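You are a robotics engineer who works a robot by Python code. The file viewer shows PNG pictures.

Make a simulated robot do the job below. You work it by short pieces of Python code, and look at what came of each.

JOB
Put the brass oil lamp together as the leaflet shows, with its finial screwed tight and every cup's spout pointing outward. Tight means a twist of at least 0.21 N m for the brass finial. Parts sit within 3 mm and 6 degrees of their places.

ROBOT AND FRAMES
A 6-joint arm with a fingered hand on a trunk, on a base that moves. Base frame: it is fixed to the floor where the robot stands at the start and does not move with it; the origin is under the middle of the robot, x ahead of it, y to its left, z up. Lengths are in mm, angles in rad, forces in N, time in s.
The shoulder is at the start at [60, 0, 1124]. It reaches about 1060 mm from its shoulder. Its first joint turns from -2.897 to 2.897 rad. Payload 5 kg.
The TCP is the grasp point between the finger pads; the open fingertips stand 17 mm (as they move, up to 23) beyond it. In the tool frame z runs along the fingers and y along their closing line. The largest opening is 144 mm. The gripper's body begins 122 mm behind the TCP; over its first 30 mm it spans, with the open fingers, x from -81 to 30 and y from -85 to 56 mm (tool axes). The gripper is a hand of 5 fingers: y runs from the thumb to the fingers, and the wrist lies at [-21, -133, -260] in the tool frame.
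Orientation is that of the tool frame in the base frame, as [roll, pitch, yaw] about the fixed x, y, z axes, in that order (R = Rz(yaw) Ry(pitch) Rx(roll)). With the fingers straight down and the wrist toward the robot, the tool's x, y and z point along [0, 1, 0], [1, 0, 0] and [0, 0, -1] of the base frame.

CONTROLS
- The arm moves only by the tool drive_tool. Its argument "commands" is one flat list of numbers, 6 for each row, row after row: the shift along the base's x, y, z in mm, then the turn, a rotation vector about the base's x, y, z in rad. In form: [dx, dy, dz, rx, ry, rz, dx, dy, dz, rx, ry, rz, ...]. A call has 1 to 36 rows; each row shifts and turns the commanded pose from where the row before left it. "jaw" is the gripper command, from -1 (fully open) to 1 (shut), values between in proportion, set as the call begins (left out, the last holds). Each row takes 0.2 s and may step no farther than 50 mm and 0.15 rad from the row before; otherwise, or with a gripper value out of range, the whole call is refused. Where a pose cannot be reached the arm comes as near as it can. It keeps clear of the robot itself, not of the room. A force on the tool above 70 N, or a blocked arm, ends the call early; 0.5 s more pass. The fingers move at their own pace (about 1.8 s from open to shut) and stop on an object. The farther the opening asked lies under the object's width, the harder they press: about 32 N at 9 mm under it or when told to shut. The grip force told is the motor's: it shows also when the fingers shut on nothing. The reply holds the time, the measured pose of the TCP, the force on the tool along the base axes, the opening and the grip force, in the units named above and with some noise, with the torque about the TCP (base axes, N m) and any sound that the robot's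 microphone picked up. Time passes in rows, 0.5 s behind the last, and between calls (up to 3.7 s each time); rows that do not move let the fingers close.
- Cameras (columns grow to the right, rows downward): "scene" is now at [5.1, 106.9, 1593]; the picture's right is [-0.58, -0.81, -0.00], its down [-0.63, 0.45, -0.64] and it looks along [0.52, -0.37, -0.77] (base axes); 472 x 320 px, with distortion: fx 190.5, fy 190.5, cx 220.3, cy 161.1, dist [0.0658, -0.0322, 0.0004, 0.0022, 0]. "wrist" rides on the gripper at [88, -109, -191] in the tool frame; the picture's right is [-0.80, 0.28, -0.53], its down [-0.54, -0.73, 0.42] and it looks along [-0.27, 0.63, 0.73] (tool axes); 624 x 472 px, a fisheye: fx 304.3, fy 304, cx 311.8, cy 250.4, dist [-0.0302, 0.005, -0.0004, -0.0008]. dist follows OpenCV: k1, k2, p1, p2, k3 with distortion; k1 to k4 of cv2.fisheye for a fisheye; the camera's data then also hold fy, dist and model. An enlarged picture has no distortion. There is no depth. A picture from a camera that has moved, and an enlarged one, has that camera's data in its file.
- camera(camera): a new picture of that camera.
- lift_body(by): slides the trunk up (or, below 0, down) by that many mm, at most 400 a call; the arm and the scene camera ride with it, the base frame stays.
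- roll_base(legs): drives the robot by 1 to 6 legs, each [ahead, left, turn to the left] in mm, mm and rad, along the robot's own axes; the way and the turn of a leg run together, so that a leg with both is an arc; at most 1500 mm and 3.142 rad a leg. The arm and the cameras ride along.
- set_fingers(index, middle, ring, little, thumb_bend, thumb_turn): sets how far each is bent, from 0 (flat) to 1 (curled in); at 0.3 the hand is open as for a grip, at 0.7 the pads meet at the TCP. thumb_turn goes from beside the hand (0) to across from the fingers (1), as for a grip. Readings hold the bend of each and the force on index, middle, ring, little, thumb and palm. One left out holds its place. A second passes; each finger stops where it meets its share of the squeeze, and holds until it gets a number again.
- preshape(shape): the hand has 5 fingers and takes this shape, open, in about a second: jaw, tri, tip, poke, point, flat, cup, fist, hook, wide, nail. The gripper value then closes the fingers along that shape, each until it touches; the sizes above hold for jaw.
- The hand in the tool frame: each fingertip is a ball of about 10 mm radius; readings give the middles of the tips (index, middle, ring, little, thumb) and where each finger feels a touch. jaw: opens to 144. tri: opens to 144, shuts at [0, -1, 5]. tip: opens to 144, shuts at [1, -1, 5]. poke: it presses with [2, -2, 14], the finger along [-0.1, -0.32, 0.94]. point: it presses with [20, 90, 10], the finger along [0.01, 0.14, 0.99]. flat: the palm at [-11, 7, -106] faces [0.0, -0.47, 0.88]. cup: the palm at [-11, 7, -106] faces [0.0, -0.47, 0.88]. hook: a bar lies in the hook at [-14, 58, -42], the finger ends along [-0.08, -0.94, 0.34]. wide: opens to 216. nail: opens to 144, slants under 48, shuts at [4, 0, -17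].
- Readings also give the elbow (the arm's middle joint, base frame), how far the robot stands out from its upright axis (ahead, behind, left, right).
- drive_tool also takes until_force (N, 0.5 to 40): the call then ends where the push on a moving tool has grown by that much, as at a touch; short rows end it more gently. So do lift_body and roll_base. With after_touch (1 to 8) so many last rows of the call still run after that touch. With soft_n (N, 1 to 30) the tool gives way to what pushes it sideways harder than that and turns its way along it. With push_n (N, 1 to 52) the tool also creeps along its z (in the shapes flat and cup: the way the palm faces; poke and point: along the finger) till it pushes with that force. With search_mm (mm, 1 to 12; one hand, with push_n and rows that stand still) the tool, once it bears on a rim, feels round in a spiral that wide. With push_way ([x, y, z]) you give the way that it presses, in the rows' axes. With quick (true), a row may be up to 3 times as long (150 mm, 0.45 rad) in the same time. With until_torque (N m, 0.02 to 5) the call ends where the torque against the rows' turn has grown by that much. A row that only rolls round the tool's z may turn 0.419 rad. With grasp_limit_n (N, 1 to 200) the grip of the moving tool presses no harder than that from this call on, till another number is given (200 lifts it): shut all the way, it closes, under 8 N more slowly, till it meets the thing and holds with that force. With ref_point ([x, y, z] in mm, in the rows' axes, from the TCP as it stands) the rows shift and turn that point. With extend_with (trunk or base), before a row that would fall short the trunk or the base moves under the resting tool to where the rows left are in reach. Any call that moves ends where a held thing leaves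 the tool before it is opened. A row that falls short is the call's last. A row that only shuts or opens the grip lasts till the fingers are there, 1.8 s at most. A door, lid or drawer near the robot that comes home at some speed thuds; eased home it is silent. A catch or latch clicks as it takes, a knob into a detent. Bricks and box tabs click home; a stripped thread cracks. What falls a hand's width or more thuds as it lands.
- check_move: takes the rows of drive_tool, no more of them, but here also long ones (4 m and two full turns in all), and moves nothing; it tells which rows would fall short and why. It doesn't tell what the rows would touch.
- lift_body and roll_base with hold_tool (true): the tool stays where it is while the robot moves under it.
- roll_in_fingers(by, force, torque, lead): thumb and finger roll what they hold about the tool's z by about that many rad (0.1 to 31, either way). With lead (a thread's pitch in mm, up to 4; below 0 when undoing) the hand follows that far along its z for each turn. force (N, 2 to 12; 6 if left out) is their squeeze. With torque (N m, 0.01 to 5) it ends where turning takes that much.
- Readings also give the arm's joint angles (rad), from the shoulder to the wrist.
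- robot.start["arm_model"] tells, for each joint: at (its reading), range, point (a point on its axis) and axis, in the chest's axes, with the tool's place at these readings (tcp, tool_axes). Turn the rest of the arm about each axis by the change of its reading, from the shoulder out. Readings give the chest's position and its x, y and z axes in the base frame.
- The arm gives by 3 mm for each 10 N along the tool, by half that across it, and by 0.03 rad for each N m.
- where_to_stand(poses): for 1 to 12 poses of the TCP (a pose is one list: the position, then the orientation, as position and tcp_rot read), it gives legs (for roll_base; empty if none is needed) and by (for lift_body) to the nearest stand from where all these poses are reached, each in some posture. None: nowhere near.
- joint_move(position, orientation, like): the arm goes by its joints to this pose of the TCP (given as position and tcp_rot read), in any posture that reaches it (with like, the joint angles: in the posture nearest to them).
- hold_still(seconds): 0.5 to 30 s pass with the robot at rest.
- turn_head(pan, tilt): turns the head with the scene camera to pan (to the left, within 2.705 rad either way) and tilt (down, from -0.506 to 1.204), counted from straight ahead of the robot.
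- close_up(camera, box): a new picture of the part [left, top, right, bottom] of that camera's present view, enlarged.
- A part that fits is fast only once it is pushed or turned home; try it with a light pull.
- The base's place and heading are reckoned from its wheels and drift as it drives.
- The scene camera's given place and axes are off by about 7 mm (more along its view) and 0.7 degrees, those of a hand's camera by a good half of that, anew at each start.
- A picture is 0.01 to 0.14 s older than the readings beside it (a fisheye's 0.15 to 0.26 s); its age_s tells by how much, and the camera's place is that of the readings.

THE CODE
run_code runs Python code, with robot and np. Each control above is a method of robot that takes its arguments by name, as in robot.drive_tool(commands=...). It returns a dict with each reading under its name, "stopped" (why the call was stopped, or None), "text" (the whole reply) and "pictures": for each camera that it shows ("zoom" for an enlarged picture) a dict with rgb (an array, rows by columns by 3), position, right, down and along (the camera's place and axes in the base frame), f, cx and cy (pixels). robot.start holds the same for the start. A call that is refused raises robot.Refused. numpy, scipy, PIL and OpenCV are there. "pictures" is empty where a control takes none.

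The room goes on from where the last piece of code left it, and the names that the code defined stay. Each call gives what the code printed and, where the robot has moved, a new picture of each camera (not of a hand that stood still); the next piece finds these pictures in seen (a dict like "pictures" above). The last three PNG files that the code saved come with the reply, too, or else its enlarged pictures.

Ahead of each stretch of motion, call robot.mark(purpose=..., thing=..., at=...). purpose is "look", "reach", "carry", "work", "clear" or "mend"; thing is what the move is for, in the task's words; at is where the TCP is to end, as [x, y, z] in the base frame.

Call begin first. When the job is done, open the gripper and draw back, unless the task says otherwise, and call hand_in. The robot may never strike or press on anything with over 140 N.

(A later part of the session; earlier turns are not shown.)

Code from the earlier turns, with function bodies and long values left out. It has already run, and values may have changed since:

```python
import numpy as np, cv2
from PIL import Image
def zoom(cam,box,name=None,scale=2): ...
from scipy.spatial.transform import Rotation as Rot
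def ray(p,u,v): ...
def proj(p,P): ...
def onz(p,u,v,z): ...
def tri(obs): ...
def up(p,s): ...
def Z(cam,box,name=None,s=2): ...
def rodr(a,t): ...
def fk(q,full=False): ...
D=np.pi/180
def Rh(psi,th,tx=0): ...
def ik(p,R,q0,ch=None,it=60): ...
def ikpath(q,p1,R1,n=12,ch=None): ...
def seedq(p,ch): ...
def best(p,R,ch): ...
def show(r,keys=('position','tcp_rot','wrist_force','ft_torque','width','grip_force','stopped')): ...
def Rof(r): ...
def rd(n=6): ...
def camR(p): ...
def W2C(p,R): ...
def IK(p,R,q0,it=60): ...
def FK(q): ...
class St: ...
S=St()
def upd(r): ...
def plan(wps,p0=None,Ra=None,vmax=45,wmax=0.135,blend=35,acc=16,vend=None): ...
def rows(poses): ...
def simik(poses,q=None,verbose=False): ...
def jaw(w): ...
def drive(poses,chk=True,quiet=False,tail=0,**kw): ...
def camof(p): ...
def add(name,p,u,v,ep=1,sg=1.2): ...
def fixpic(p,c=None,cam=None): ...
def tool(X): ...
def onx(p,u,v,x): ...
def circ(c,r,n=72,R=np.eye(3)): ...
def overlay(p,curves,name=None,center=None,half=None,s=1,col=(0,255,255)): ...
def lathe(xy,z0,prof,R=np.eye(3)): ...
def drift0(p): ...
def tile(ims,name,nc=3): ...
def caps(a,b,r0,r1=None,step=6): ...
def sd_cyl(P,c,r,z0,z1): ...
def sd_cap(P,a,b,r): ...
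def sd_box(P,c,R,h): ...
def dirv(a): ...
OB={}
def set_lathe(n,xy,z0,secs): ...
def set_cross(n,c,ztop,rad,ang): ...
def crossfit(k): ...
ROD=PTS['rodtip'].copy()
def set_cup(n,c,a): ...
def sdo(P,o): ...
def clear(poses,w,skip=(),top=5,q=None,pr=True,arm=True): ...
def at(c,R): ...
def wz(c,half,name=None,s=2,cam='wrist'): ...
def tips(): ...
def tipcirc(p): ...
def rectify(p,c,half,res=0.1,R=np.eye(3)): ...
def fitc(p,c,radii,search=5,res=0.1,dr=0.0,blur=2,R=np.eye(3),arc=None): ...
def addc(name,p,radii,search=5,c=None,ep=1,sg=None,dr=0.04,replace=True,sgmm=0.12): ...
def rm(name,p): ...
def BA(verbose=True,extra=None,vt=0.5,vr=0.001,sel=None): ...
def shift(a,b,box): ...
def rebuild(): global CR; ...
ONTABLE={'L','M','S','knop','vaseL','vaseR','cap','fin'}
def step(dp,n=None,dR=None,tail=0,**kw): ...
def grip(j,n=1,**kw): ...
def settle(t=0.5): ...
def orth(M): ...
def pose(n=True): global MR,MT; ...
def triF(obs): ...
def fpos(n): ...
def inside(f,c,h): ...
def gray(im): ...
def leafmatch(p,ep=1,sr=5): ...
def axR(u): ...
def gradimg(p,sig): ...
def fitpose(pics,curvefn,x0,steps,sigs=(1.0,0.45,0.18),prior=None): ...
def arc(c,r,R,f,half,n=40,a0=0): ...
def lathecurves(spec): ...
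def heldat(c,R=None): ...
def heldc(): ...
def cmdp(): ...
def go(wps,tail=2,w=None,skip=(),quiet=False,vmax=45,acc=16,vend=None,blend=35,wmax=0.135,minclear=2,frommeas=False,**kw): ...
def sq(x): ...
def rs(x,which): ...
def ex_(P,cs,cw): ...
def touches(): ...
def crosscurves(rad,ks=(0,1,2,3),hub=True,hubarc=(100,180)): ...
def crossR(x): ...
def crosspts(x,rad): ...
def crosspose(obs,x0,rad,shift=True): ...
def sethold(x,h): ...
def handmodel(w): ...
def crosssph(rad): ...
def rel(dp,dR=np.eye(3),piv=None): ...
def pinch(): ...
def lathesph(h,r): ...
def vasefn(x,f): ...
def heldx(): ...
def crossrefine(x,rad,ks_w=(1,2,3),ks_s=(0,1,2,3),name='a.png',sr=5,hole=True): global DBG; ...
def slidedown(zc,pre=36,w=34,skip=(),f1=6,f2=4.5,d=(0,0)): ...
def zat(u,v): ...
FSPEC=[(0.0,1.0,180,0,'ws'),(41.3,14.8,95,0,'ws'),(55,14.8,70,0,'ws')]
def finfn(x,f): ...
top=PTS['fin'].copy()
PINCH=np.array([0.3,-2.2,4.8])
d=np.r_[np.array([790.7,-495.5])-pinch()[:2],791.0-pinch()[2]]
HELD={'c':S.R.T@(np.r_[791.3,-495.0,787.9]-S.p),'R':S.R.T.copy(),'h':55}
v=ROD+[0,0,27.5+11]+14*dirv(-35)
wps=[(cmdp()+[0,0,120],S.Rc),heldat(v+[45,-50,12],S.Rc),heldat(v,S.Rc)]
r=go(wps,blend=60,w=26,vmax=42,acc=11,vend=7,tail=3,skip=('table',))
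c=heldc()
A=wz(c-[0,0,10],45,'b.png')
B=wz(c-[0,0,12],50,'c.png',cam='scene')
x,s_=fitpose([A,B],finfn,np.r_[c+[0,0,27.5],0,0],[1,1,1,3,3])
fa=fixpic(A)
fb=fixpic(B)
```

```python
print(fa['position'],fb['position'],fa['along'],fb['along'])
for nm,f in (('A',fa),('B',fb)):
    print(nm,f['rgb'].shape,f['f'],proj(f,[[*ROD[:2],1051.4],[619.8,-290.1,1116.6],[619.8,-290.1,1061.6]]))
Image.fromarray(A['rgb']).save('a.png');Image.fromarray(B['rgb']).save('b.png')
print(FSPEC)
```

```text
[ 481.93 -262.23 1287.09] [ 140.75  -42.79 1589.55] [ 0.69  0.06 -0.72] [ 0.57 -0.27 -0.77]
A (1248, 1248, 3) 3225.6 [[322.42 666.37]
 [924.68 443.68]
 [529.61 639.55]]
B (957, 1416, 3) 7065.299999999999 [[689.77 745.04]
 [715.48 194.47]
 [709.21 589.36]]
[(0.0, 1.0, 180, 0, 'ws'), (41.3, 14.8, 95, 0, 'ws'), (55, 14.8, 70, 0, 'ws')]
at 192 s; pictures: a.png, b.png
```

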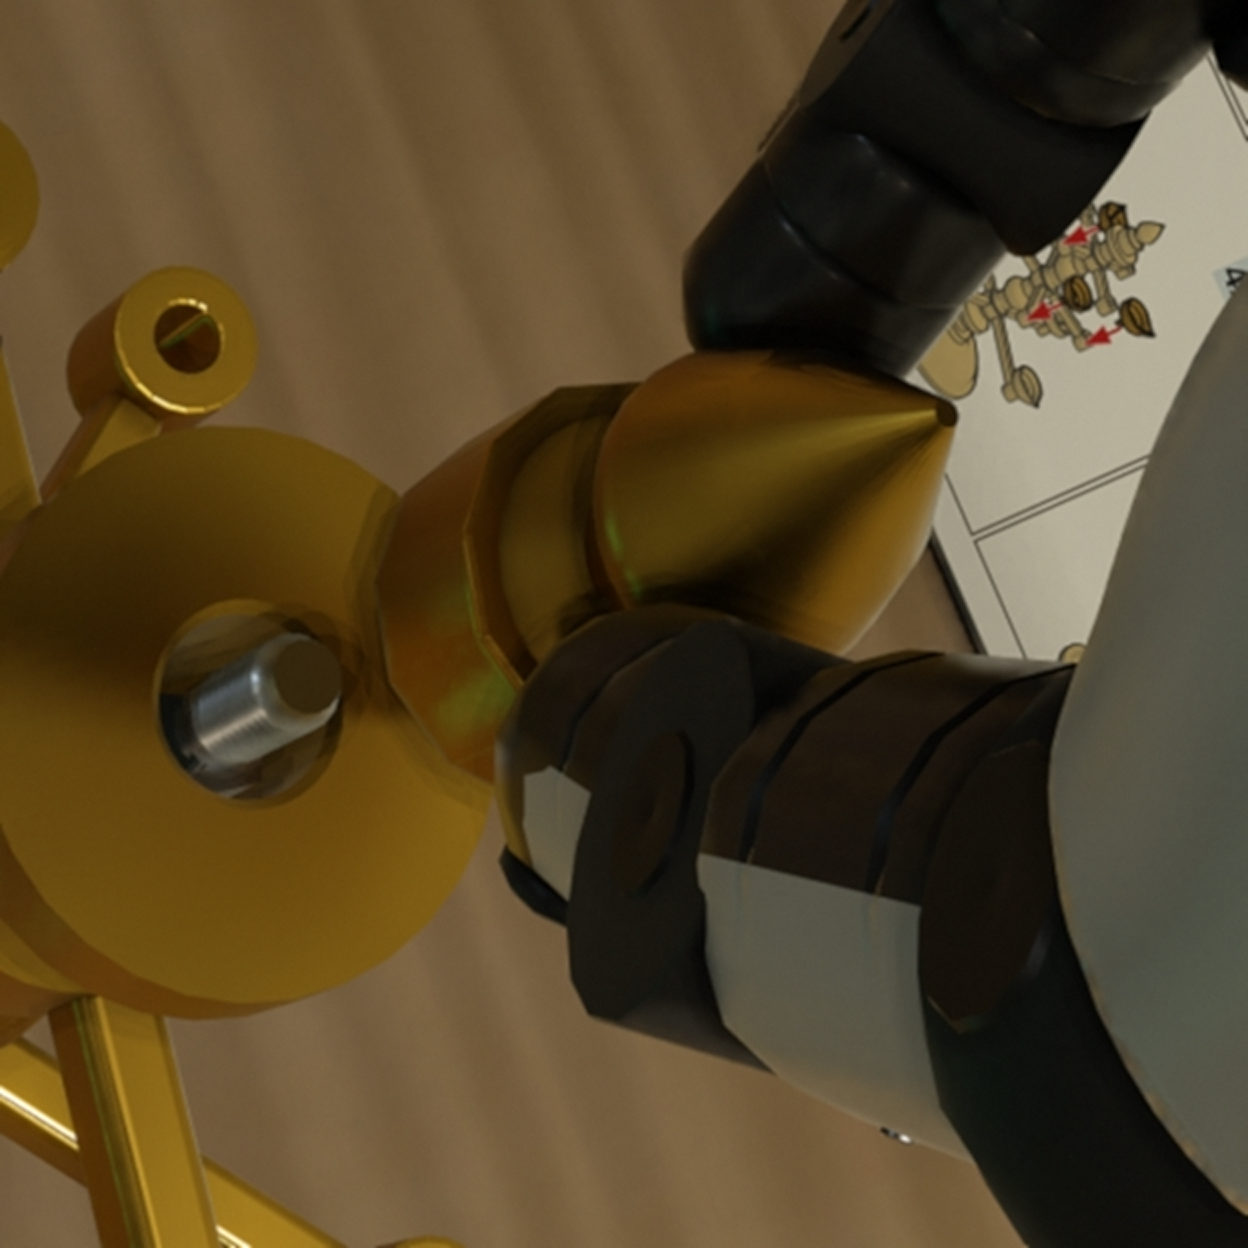

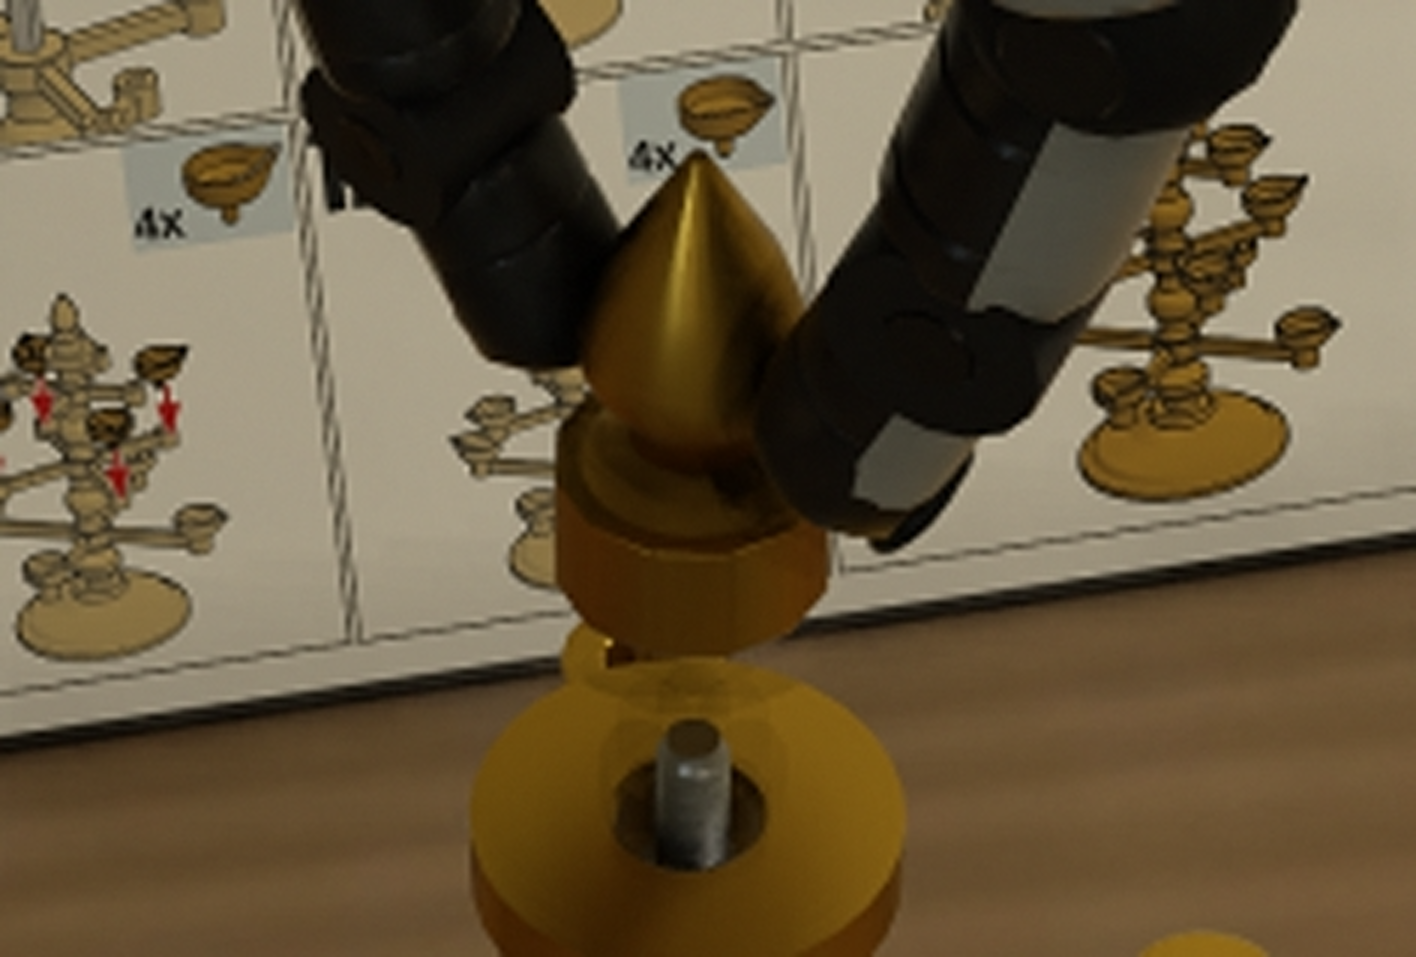

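```python
ra=onz(fa,308,673,1051.4);rb=onz(fb,694,738,1051.4);print('rod',ra,rb)
for z in (1114,1116.6,1119,1121):
    print(z,'tip-rod A',onz(fa,946,412,z)-ra,' B',onz(fb,697,153,z)-rb)
# cameras shifted so that both see the rod tip at ROD
RT=np.array([*ROD[:2],1051.4])
fa2=dict(fa);fa2['position']=fa['position']+RT-ra
fb2=dict(fb);fb2['position']=fb['position']+RT-rb
print(tri([(fa2,946,412),(fb2,697,153)]))
print('heldc',heldc(), HELD)
def finmodel(x):
    R=Rot.from_rotvec([x[3]*D,x[4]*D,0]).as_matrix();top=np.array(x[:3]);t=np.linspace(0,2*np.pi,49)
    out=[]
    for d,r in ((0,1),(24.5,12),(41.3,14.8),(55,14.8)):
        out.append(top-R[:,2]*d+r*(np.cos(t)[:,None]*R[:,0]+np.sin(t)[:,None]*R[:,1]))
    return out
X=tri([(fa2,946,412),(fb2,697,153)])[0]
overlay(fa2,finmodel([*X,0,0]),'a.png');overlay(fb2,finmodel([*X,0,0]),'b.png');
```

```text
rod [ 607.64 -282.21 1051.4 ] [ 609.73 -283.37 1051.4 ]
1114 tip-rod A [17.4  -7.65 62.6 ]  B [19.14 -9.23 62.6 ]
1116.6 tip-rod A [15.25 -7.23 65.2 ]  B [16.47 -7.87 65.2 ]
1119 tip-rod A [13.27 -6.85 67.6 ]  B [14.   -6.61 67.6 ]
1121 tip-rod A [11.61 -6.53 69.6 ]  B [11.95 -5.56 69.6 ]
(array([ 622.89, -289.3 , 1118.71]), [0.32, 0.32])
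heldc [ 619.83 -290.13 1089.06] {'c': array([ 0.75, -0.54,  7.88]), 'R': array([[-0.47,  0.88,  0.  ],
       [ 0.88,  0.47,  0.02],
       [ 0.01,  0.01, -1.  ]]), 'h': 55}
at 192 s; pictures: a.png, b.png
```

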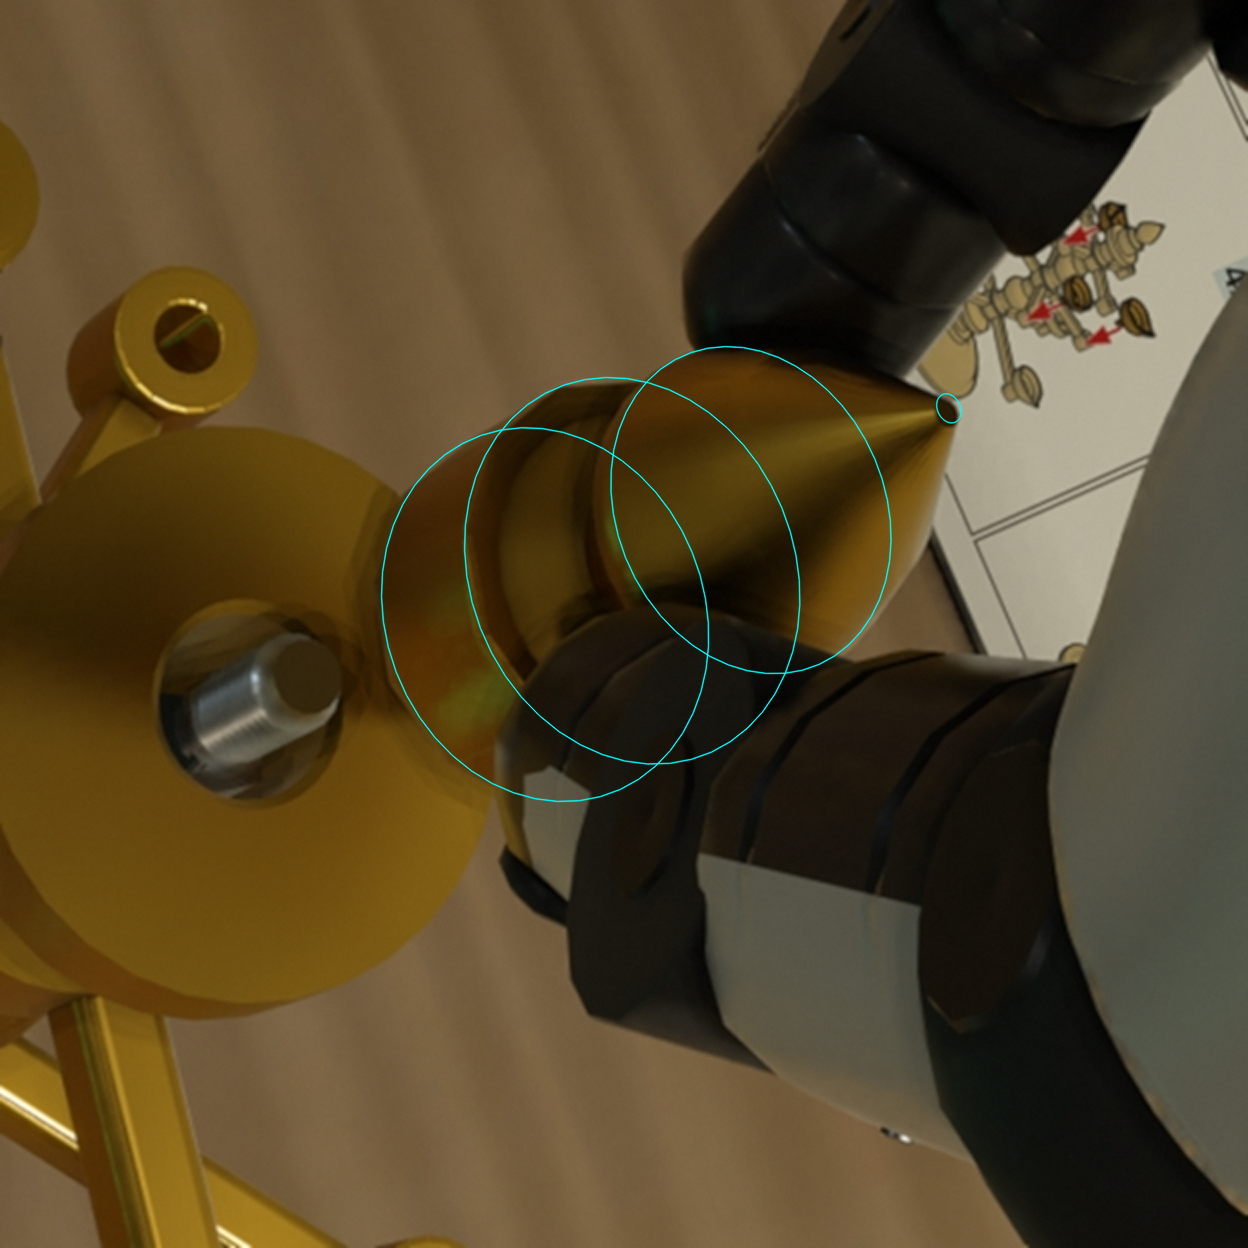

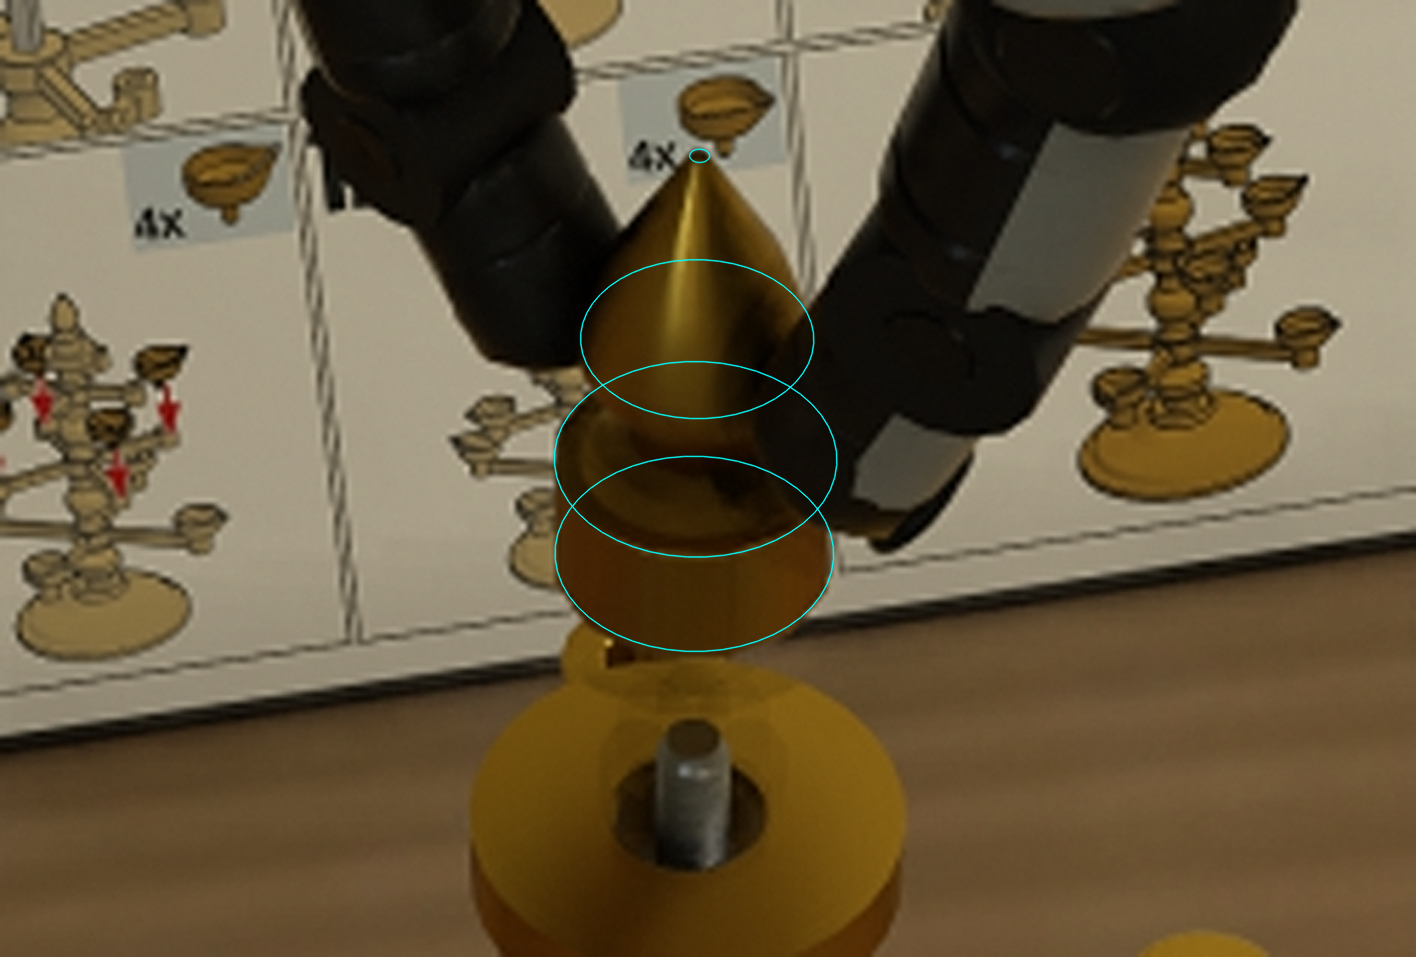

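```python
robot.mark(purpose='carry',thing='brass finial',at=[607.5,-284,1083])
w1=rel([-12,6.1,-2]);w2=rel([-13.3,6.8,-8])
r=go([w1,w2],tail=3,vmax=10,acc=5,blend=4)
A=wz([609,-283,1078],55,'a.png');B=wz([609,-283,1078],48,'b.png',cam='scene')
```

```text
t 193.7 rows 7 smin 0.36 err [-1.53  1.52  1.78] [-0.06  0.09  0.05] F [-0.08, 0.19, -1.54] T [0.02, 0.0, -0.01] w 19.2 ff 9.7 9.6 stop: None []
at 194 s; pictures: scene, wrist, a.png, b.png
```

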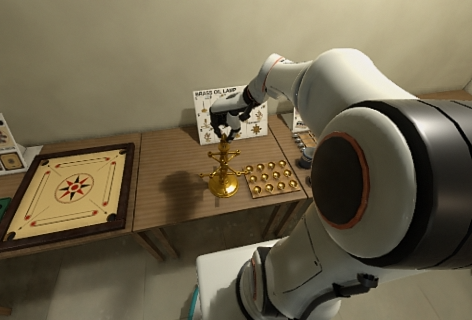

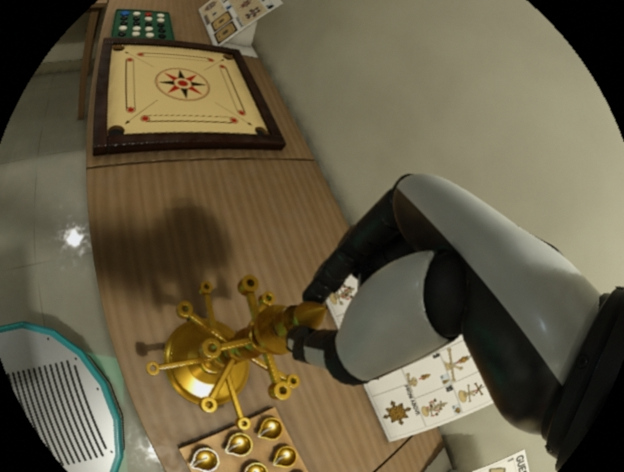

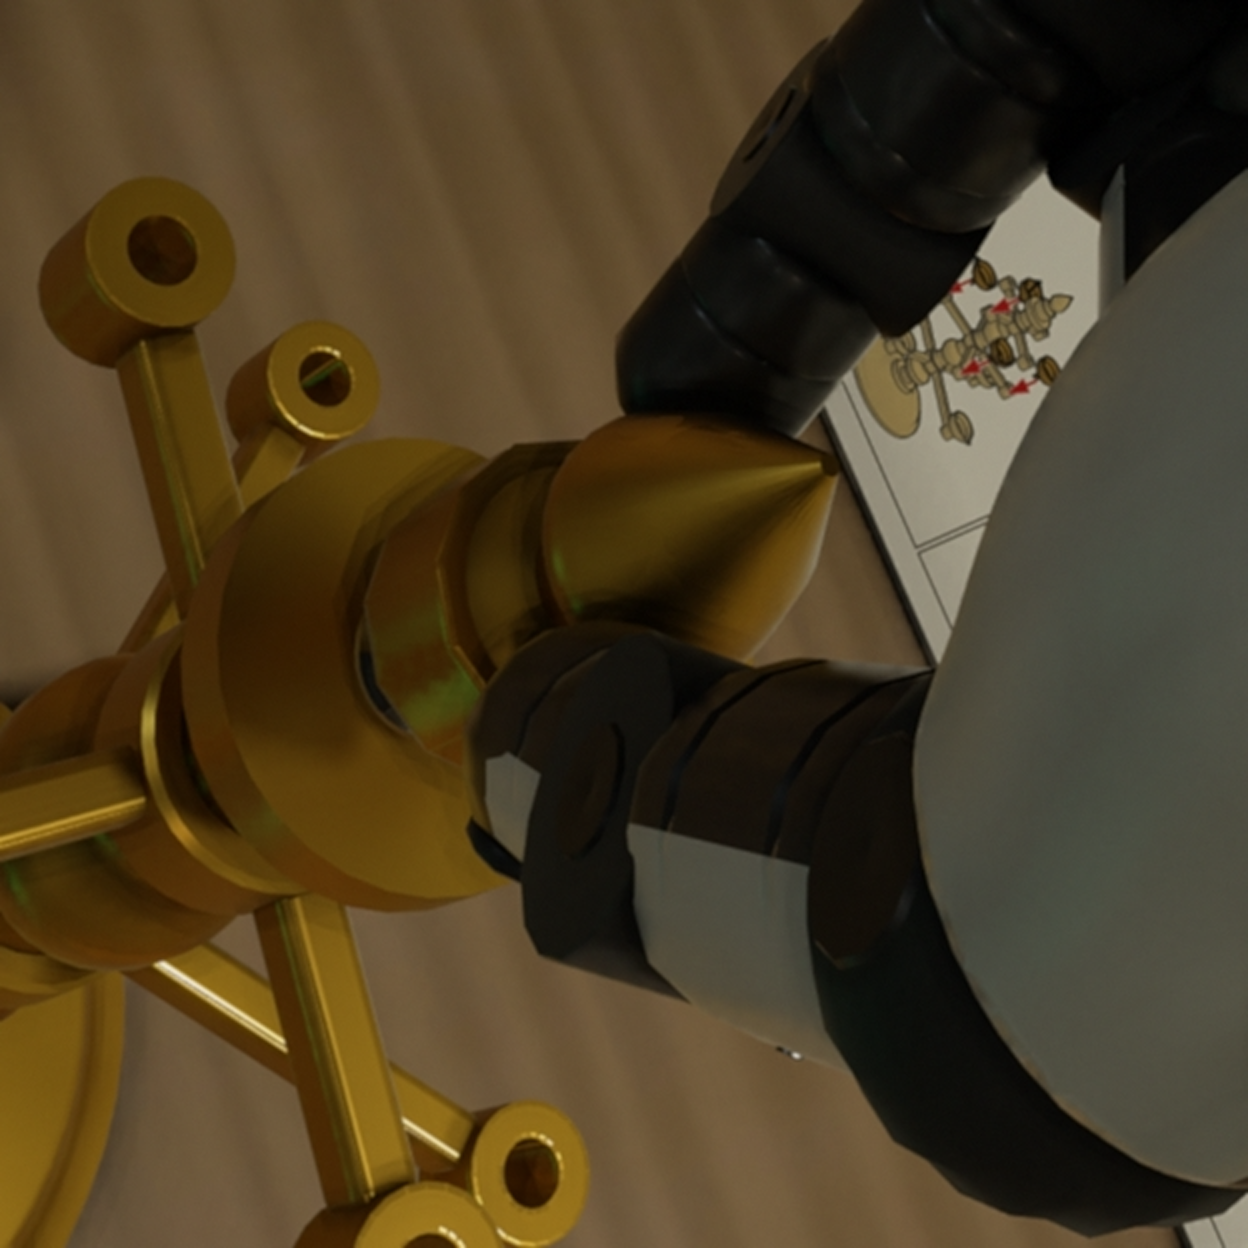

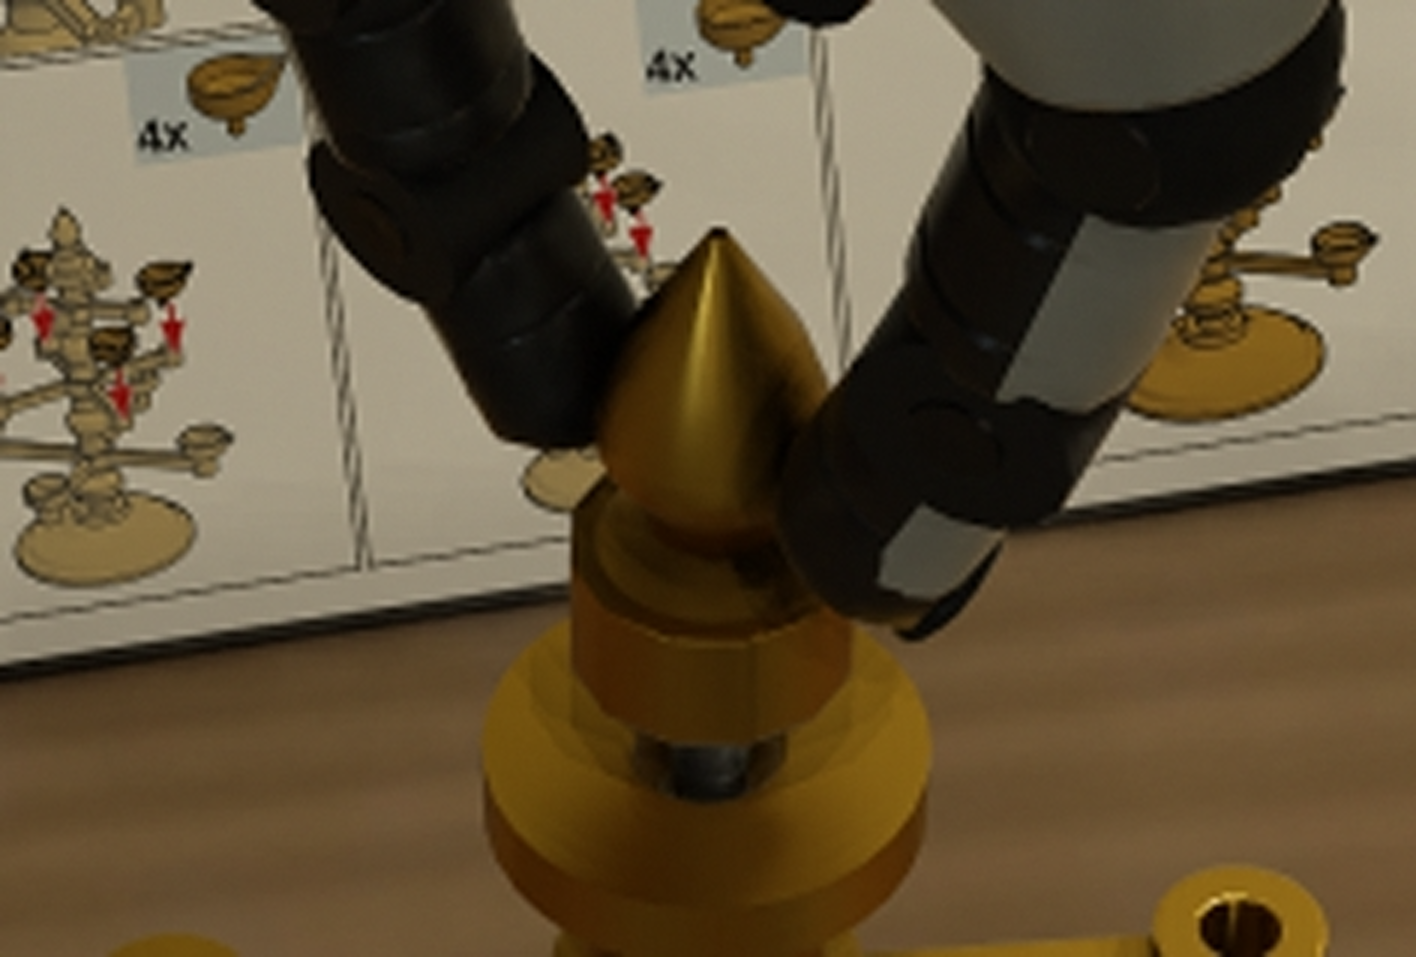

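```python
fb3=dict(fixpic(B));fb3['position']=fb3['position']+RT-rb
fa3=dict(fixpic(A))
print('pred tip',X+np.array([-13.3,6.8,-8]))
for z in (1108,1110.7,1113): print(z,onz(fb3,717,232,z)-RT)
# top sockets as reference in the wrist picture
sL=onz(fa3,162,250,1005);print('sock',sL, sL-np.array([*(ROD[:2]+58*dirv(68.3)[:2]),1005]))
# cap centre in wrist picture
for z in (1030,1033,1036):
    Xc,dbg,k=fitc(A,[*ROD[:2],z],[23.5],search=5,dr=0.04,arc=(80,290));print(z,Xc-RT,k)
for z in (1108,1110.7,1113): print(z,onz(fa3,829,465,z)-RT)
print(S.p,cmdp())
```

```text
pred tip [ 609.59 -282.5  1110.71]
1108 [ 2.87 -1.41 56.6 ]
1110.7 [ 0.23 -0.05 59.3 ]
1113 [-2.03  1.11 61.6 ]
sock [ 629.81 -226.89 1005.  ] [-0.64  1.72  0.  ]
1030 [ -0.06   1.65 -21.4 ] 0.9975
1033 [ -1.7    1.94 -18.4 ] 0.9874999999999999
1036 [ -3.39   2.27 -15.4 ] 0.975
1108 [ 1.85  0.56 56.6 ]
1110.7 [-0.37  0.99 59.3 ]
1113 [-2.27  1.36 61.6 ]
[ 606.19 -282.59 1091.21] [ 607.41 -283.81 1089.78]
at 194 s; pictures: none, as the robot has not moved
```

```python
robot.mark(purpose='carry',thing='brass finial',at=[607,-283.5,1082])
z0=S.p[2]
r=robot.drive_tool(commands=[0,0,-2.5,0,0,0]+[0,0,-1.5,0,0,0]*8,until_force=3);upd(r);pose()
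S.sum=np.zeros(3);S.offs=[S.p.copy()];S.Rc=S.R.copy()
print(r['text']);print(S.p[2]-z0)
A=wz([609,-283,1070],55,'a.png');B=wz([609,-283,1070],48,'b.png',cam='scene')
```

```text
time_s: 195.7
position: [607.0, -284.3, 1081.2]
tcp_rot: [3.127, 0.001, 2.06]
wrist_force: [1.7, 0.3, -2.5]
ft_torque: [0.0, -0.02, 0.03]
width: 19.1
grip_force: 9.2
shape: tip
bend: [0.64, 1.0, 1.0, 1.0, 0.65, 1.0]
finger forces: [10.2, 0.0, 0.1, 0.0, 8.4, 0.1]
fingertips: [[0.4, 19.3, 5.8], [-12.2, -3.2, -83.3], [-34.9, -7.1, -93.1], [-52.1, -6.8, -100.0], [-0.1, -19.6, 4.0]]
touch: [[0.1, 12.2, 6.5], -, -, -, [1.0, -12.6, 5.1]]
joint angles: [0.227, -0.087, 0.0, 2.098, 0.463, 1.009, -1.655]
elbow: [147.3, -187.3, 1479.5]
joints allow a turn about the tool's z of: [0.524, -1.222]
trunk travel left (down, up): [-533.0, 57.0]
robot x, y, heading: [84.1, -165.4, -0.252]
stands out: [616.0, 319.0, 319.0, 319.0]
chest position: [87.2, -168.0, 1122.8]
chest axes: [[0.9675, -0.2528, -0.0008], [0.2528, 0.9675, -0.0004], [0.0009, 0.0002, 1.0]]
head pan, tilt: [-0.201, 0.881]
stopped in row 7: the force on the tool changed by as much as was asked; the commanded pose now lies on the row's line, as far along as the tool got
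-11.29426625597398
at 196 s; pictures: scene, wrist, a.png, b.png
```

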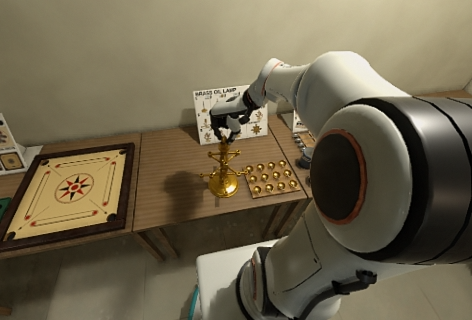

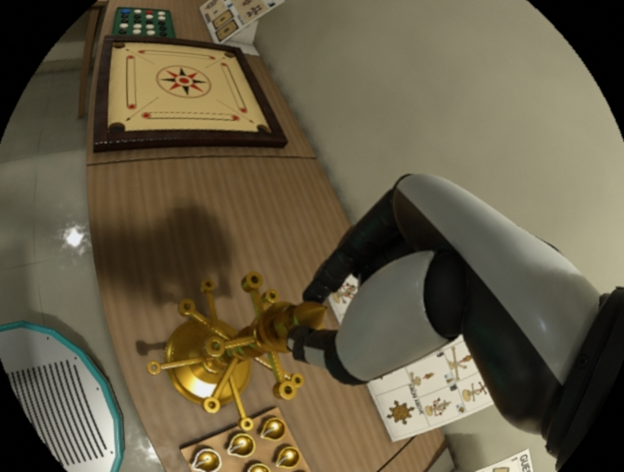

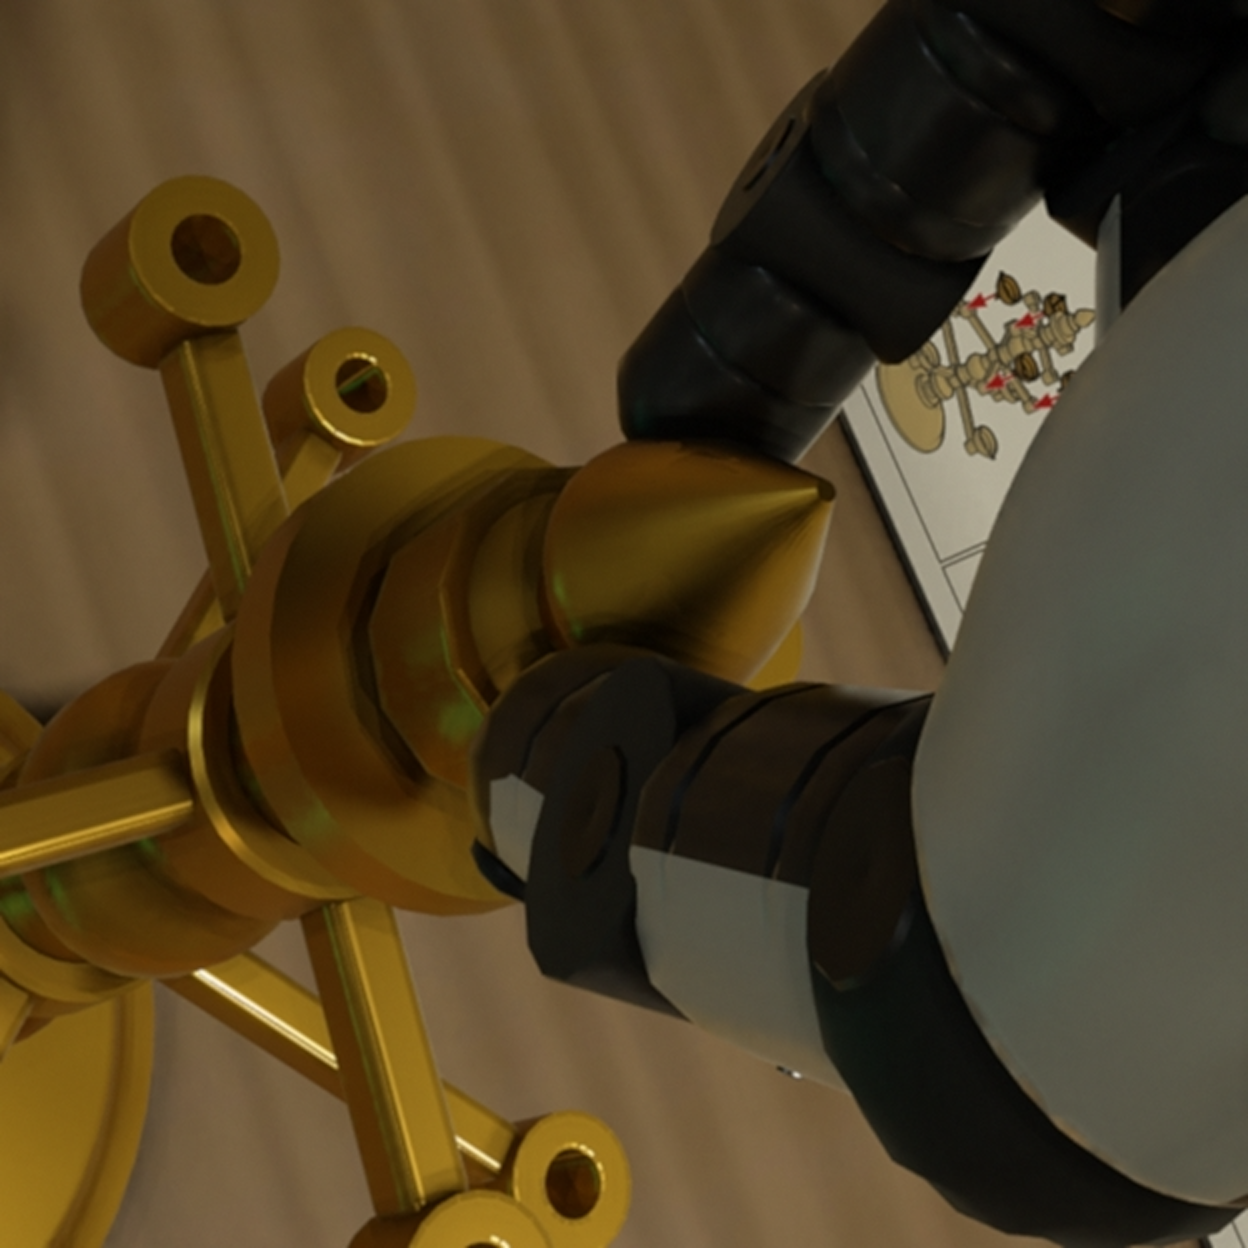

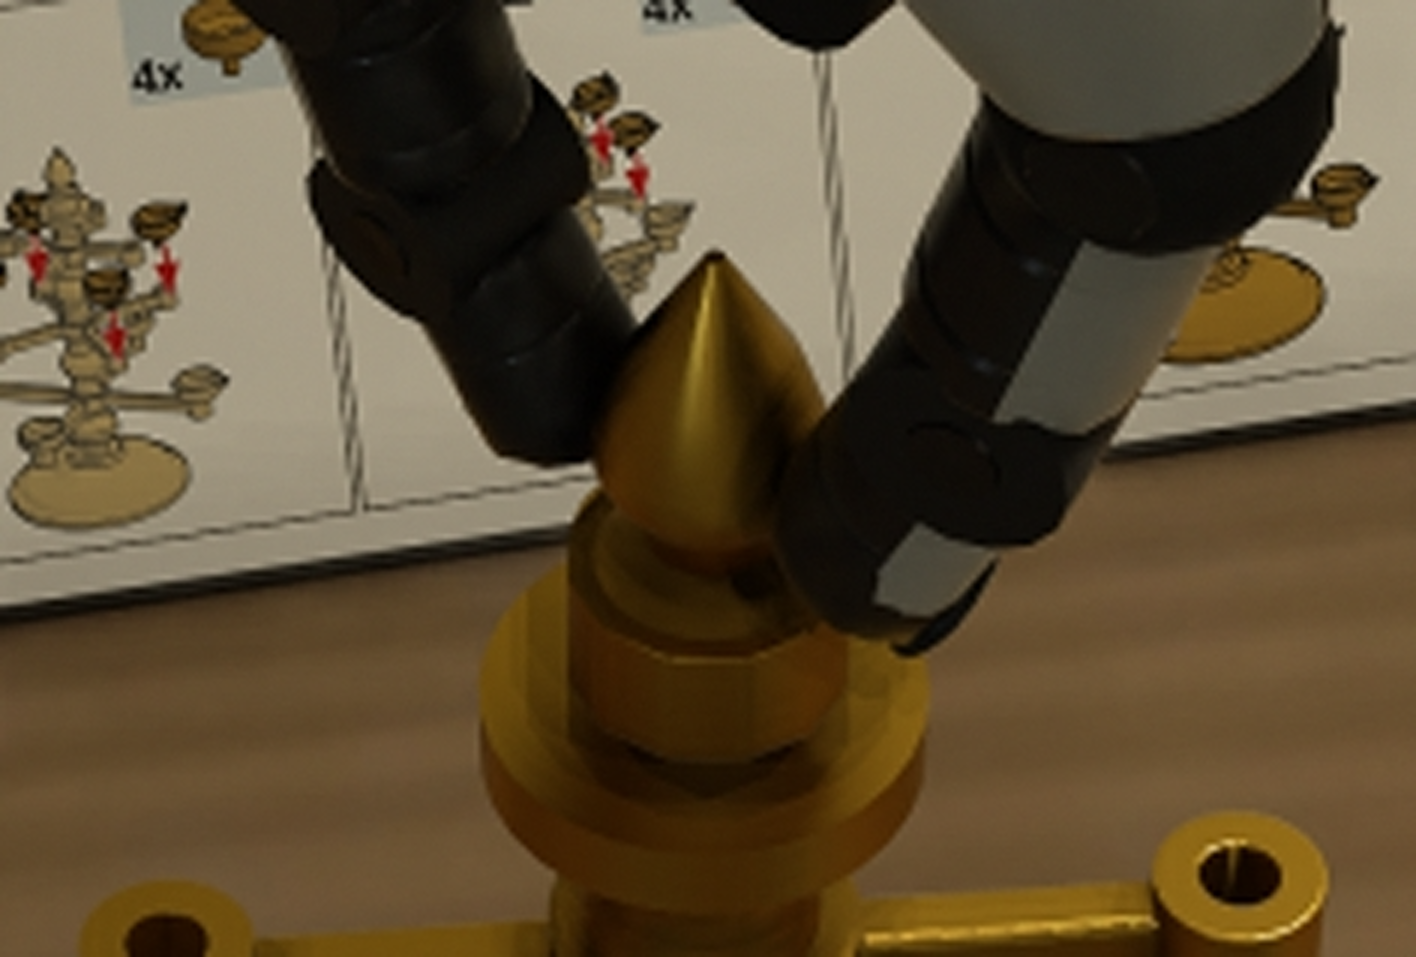

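```python
robot.mark(purpose='work',thing='brass finial',at=[607,-284,1075])
r=robot.roll_in_fingers(by=31,force=6,torque=0.27,lead=1.25);upd(r)
print(r['text'])
S.sum=np.zeros(3);S.offs=[S.p.copy()];S.Rc=S.R.copy()
A=wz([609,-283,1066],55,'a.png');B=wz([609,-283,1066],48,'b.png',cam='scene')
```

```text
time_s: 255.0
position: [607.2, -284.3, 1080.8]
tcp_rot: [3.127, 0.001, 2.06]
wrist_force: [-0.2, -0.4, -0.5]
ft_torque: [-0.02, -0.01, 0.0]
width: 26.9
grip_force: 0.1
shape: tip
bend: [0.61, 0.96, 0.97, 0.99, 0.62, 1.0]
finger forces: [0.0, 0.0, 0.0, 0.0, 0.0, 0.1]
fingertips: [[0.4, 23.9, 5.7], [-11.8, -4.2, -72.8], [-34.8, -9.6, -83.9], [-51.5, -9.0, -92.6], [1.1, -24.7, 4.2]]
joint angles: [0.227, -0.086, 0.0, 2.098, 0.464, 1.005, -1.655]
elbow: [152.2, -190.2, 1476.2]
trunk travel left (down, up): [-533.0, 57.0]
robot x, y, heading: [84.1, -165.4, -0.252]
stands out: [616.0, 319.0, 319.0, 319.0]
chest position: [86.9, -168.1, 1122.8]
chest axes: [[0.9675, -0.2529, -0.0006], [0.2529, 0.9675, -0.0003], [0.0006, 0.0002, 1.0]]
head pan, tilt: [-0.201, 0.881]
fingers rolled: 23.195
strokes: 30
at 255 s; pictures: scene, wrist, a.png, b.png
```

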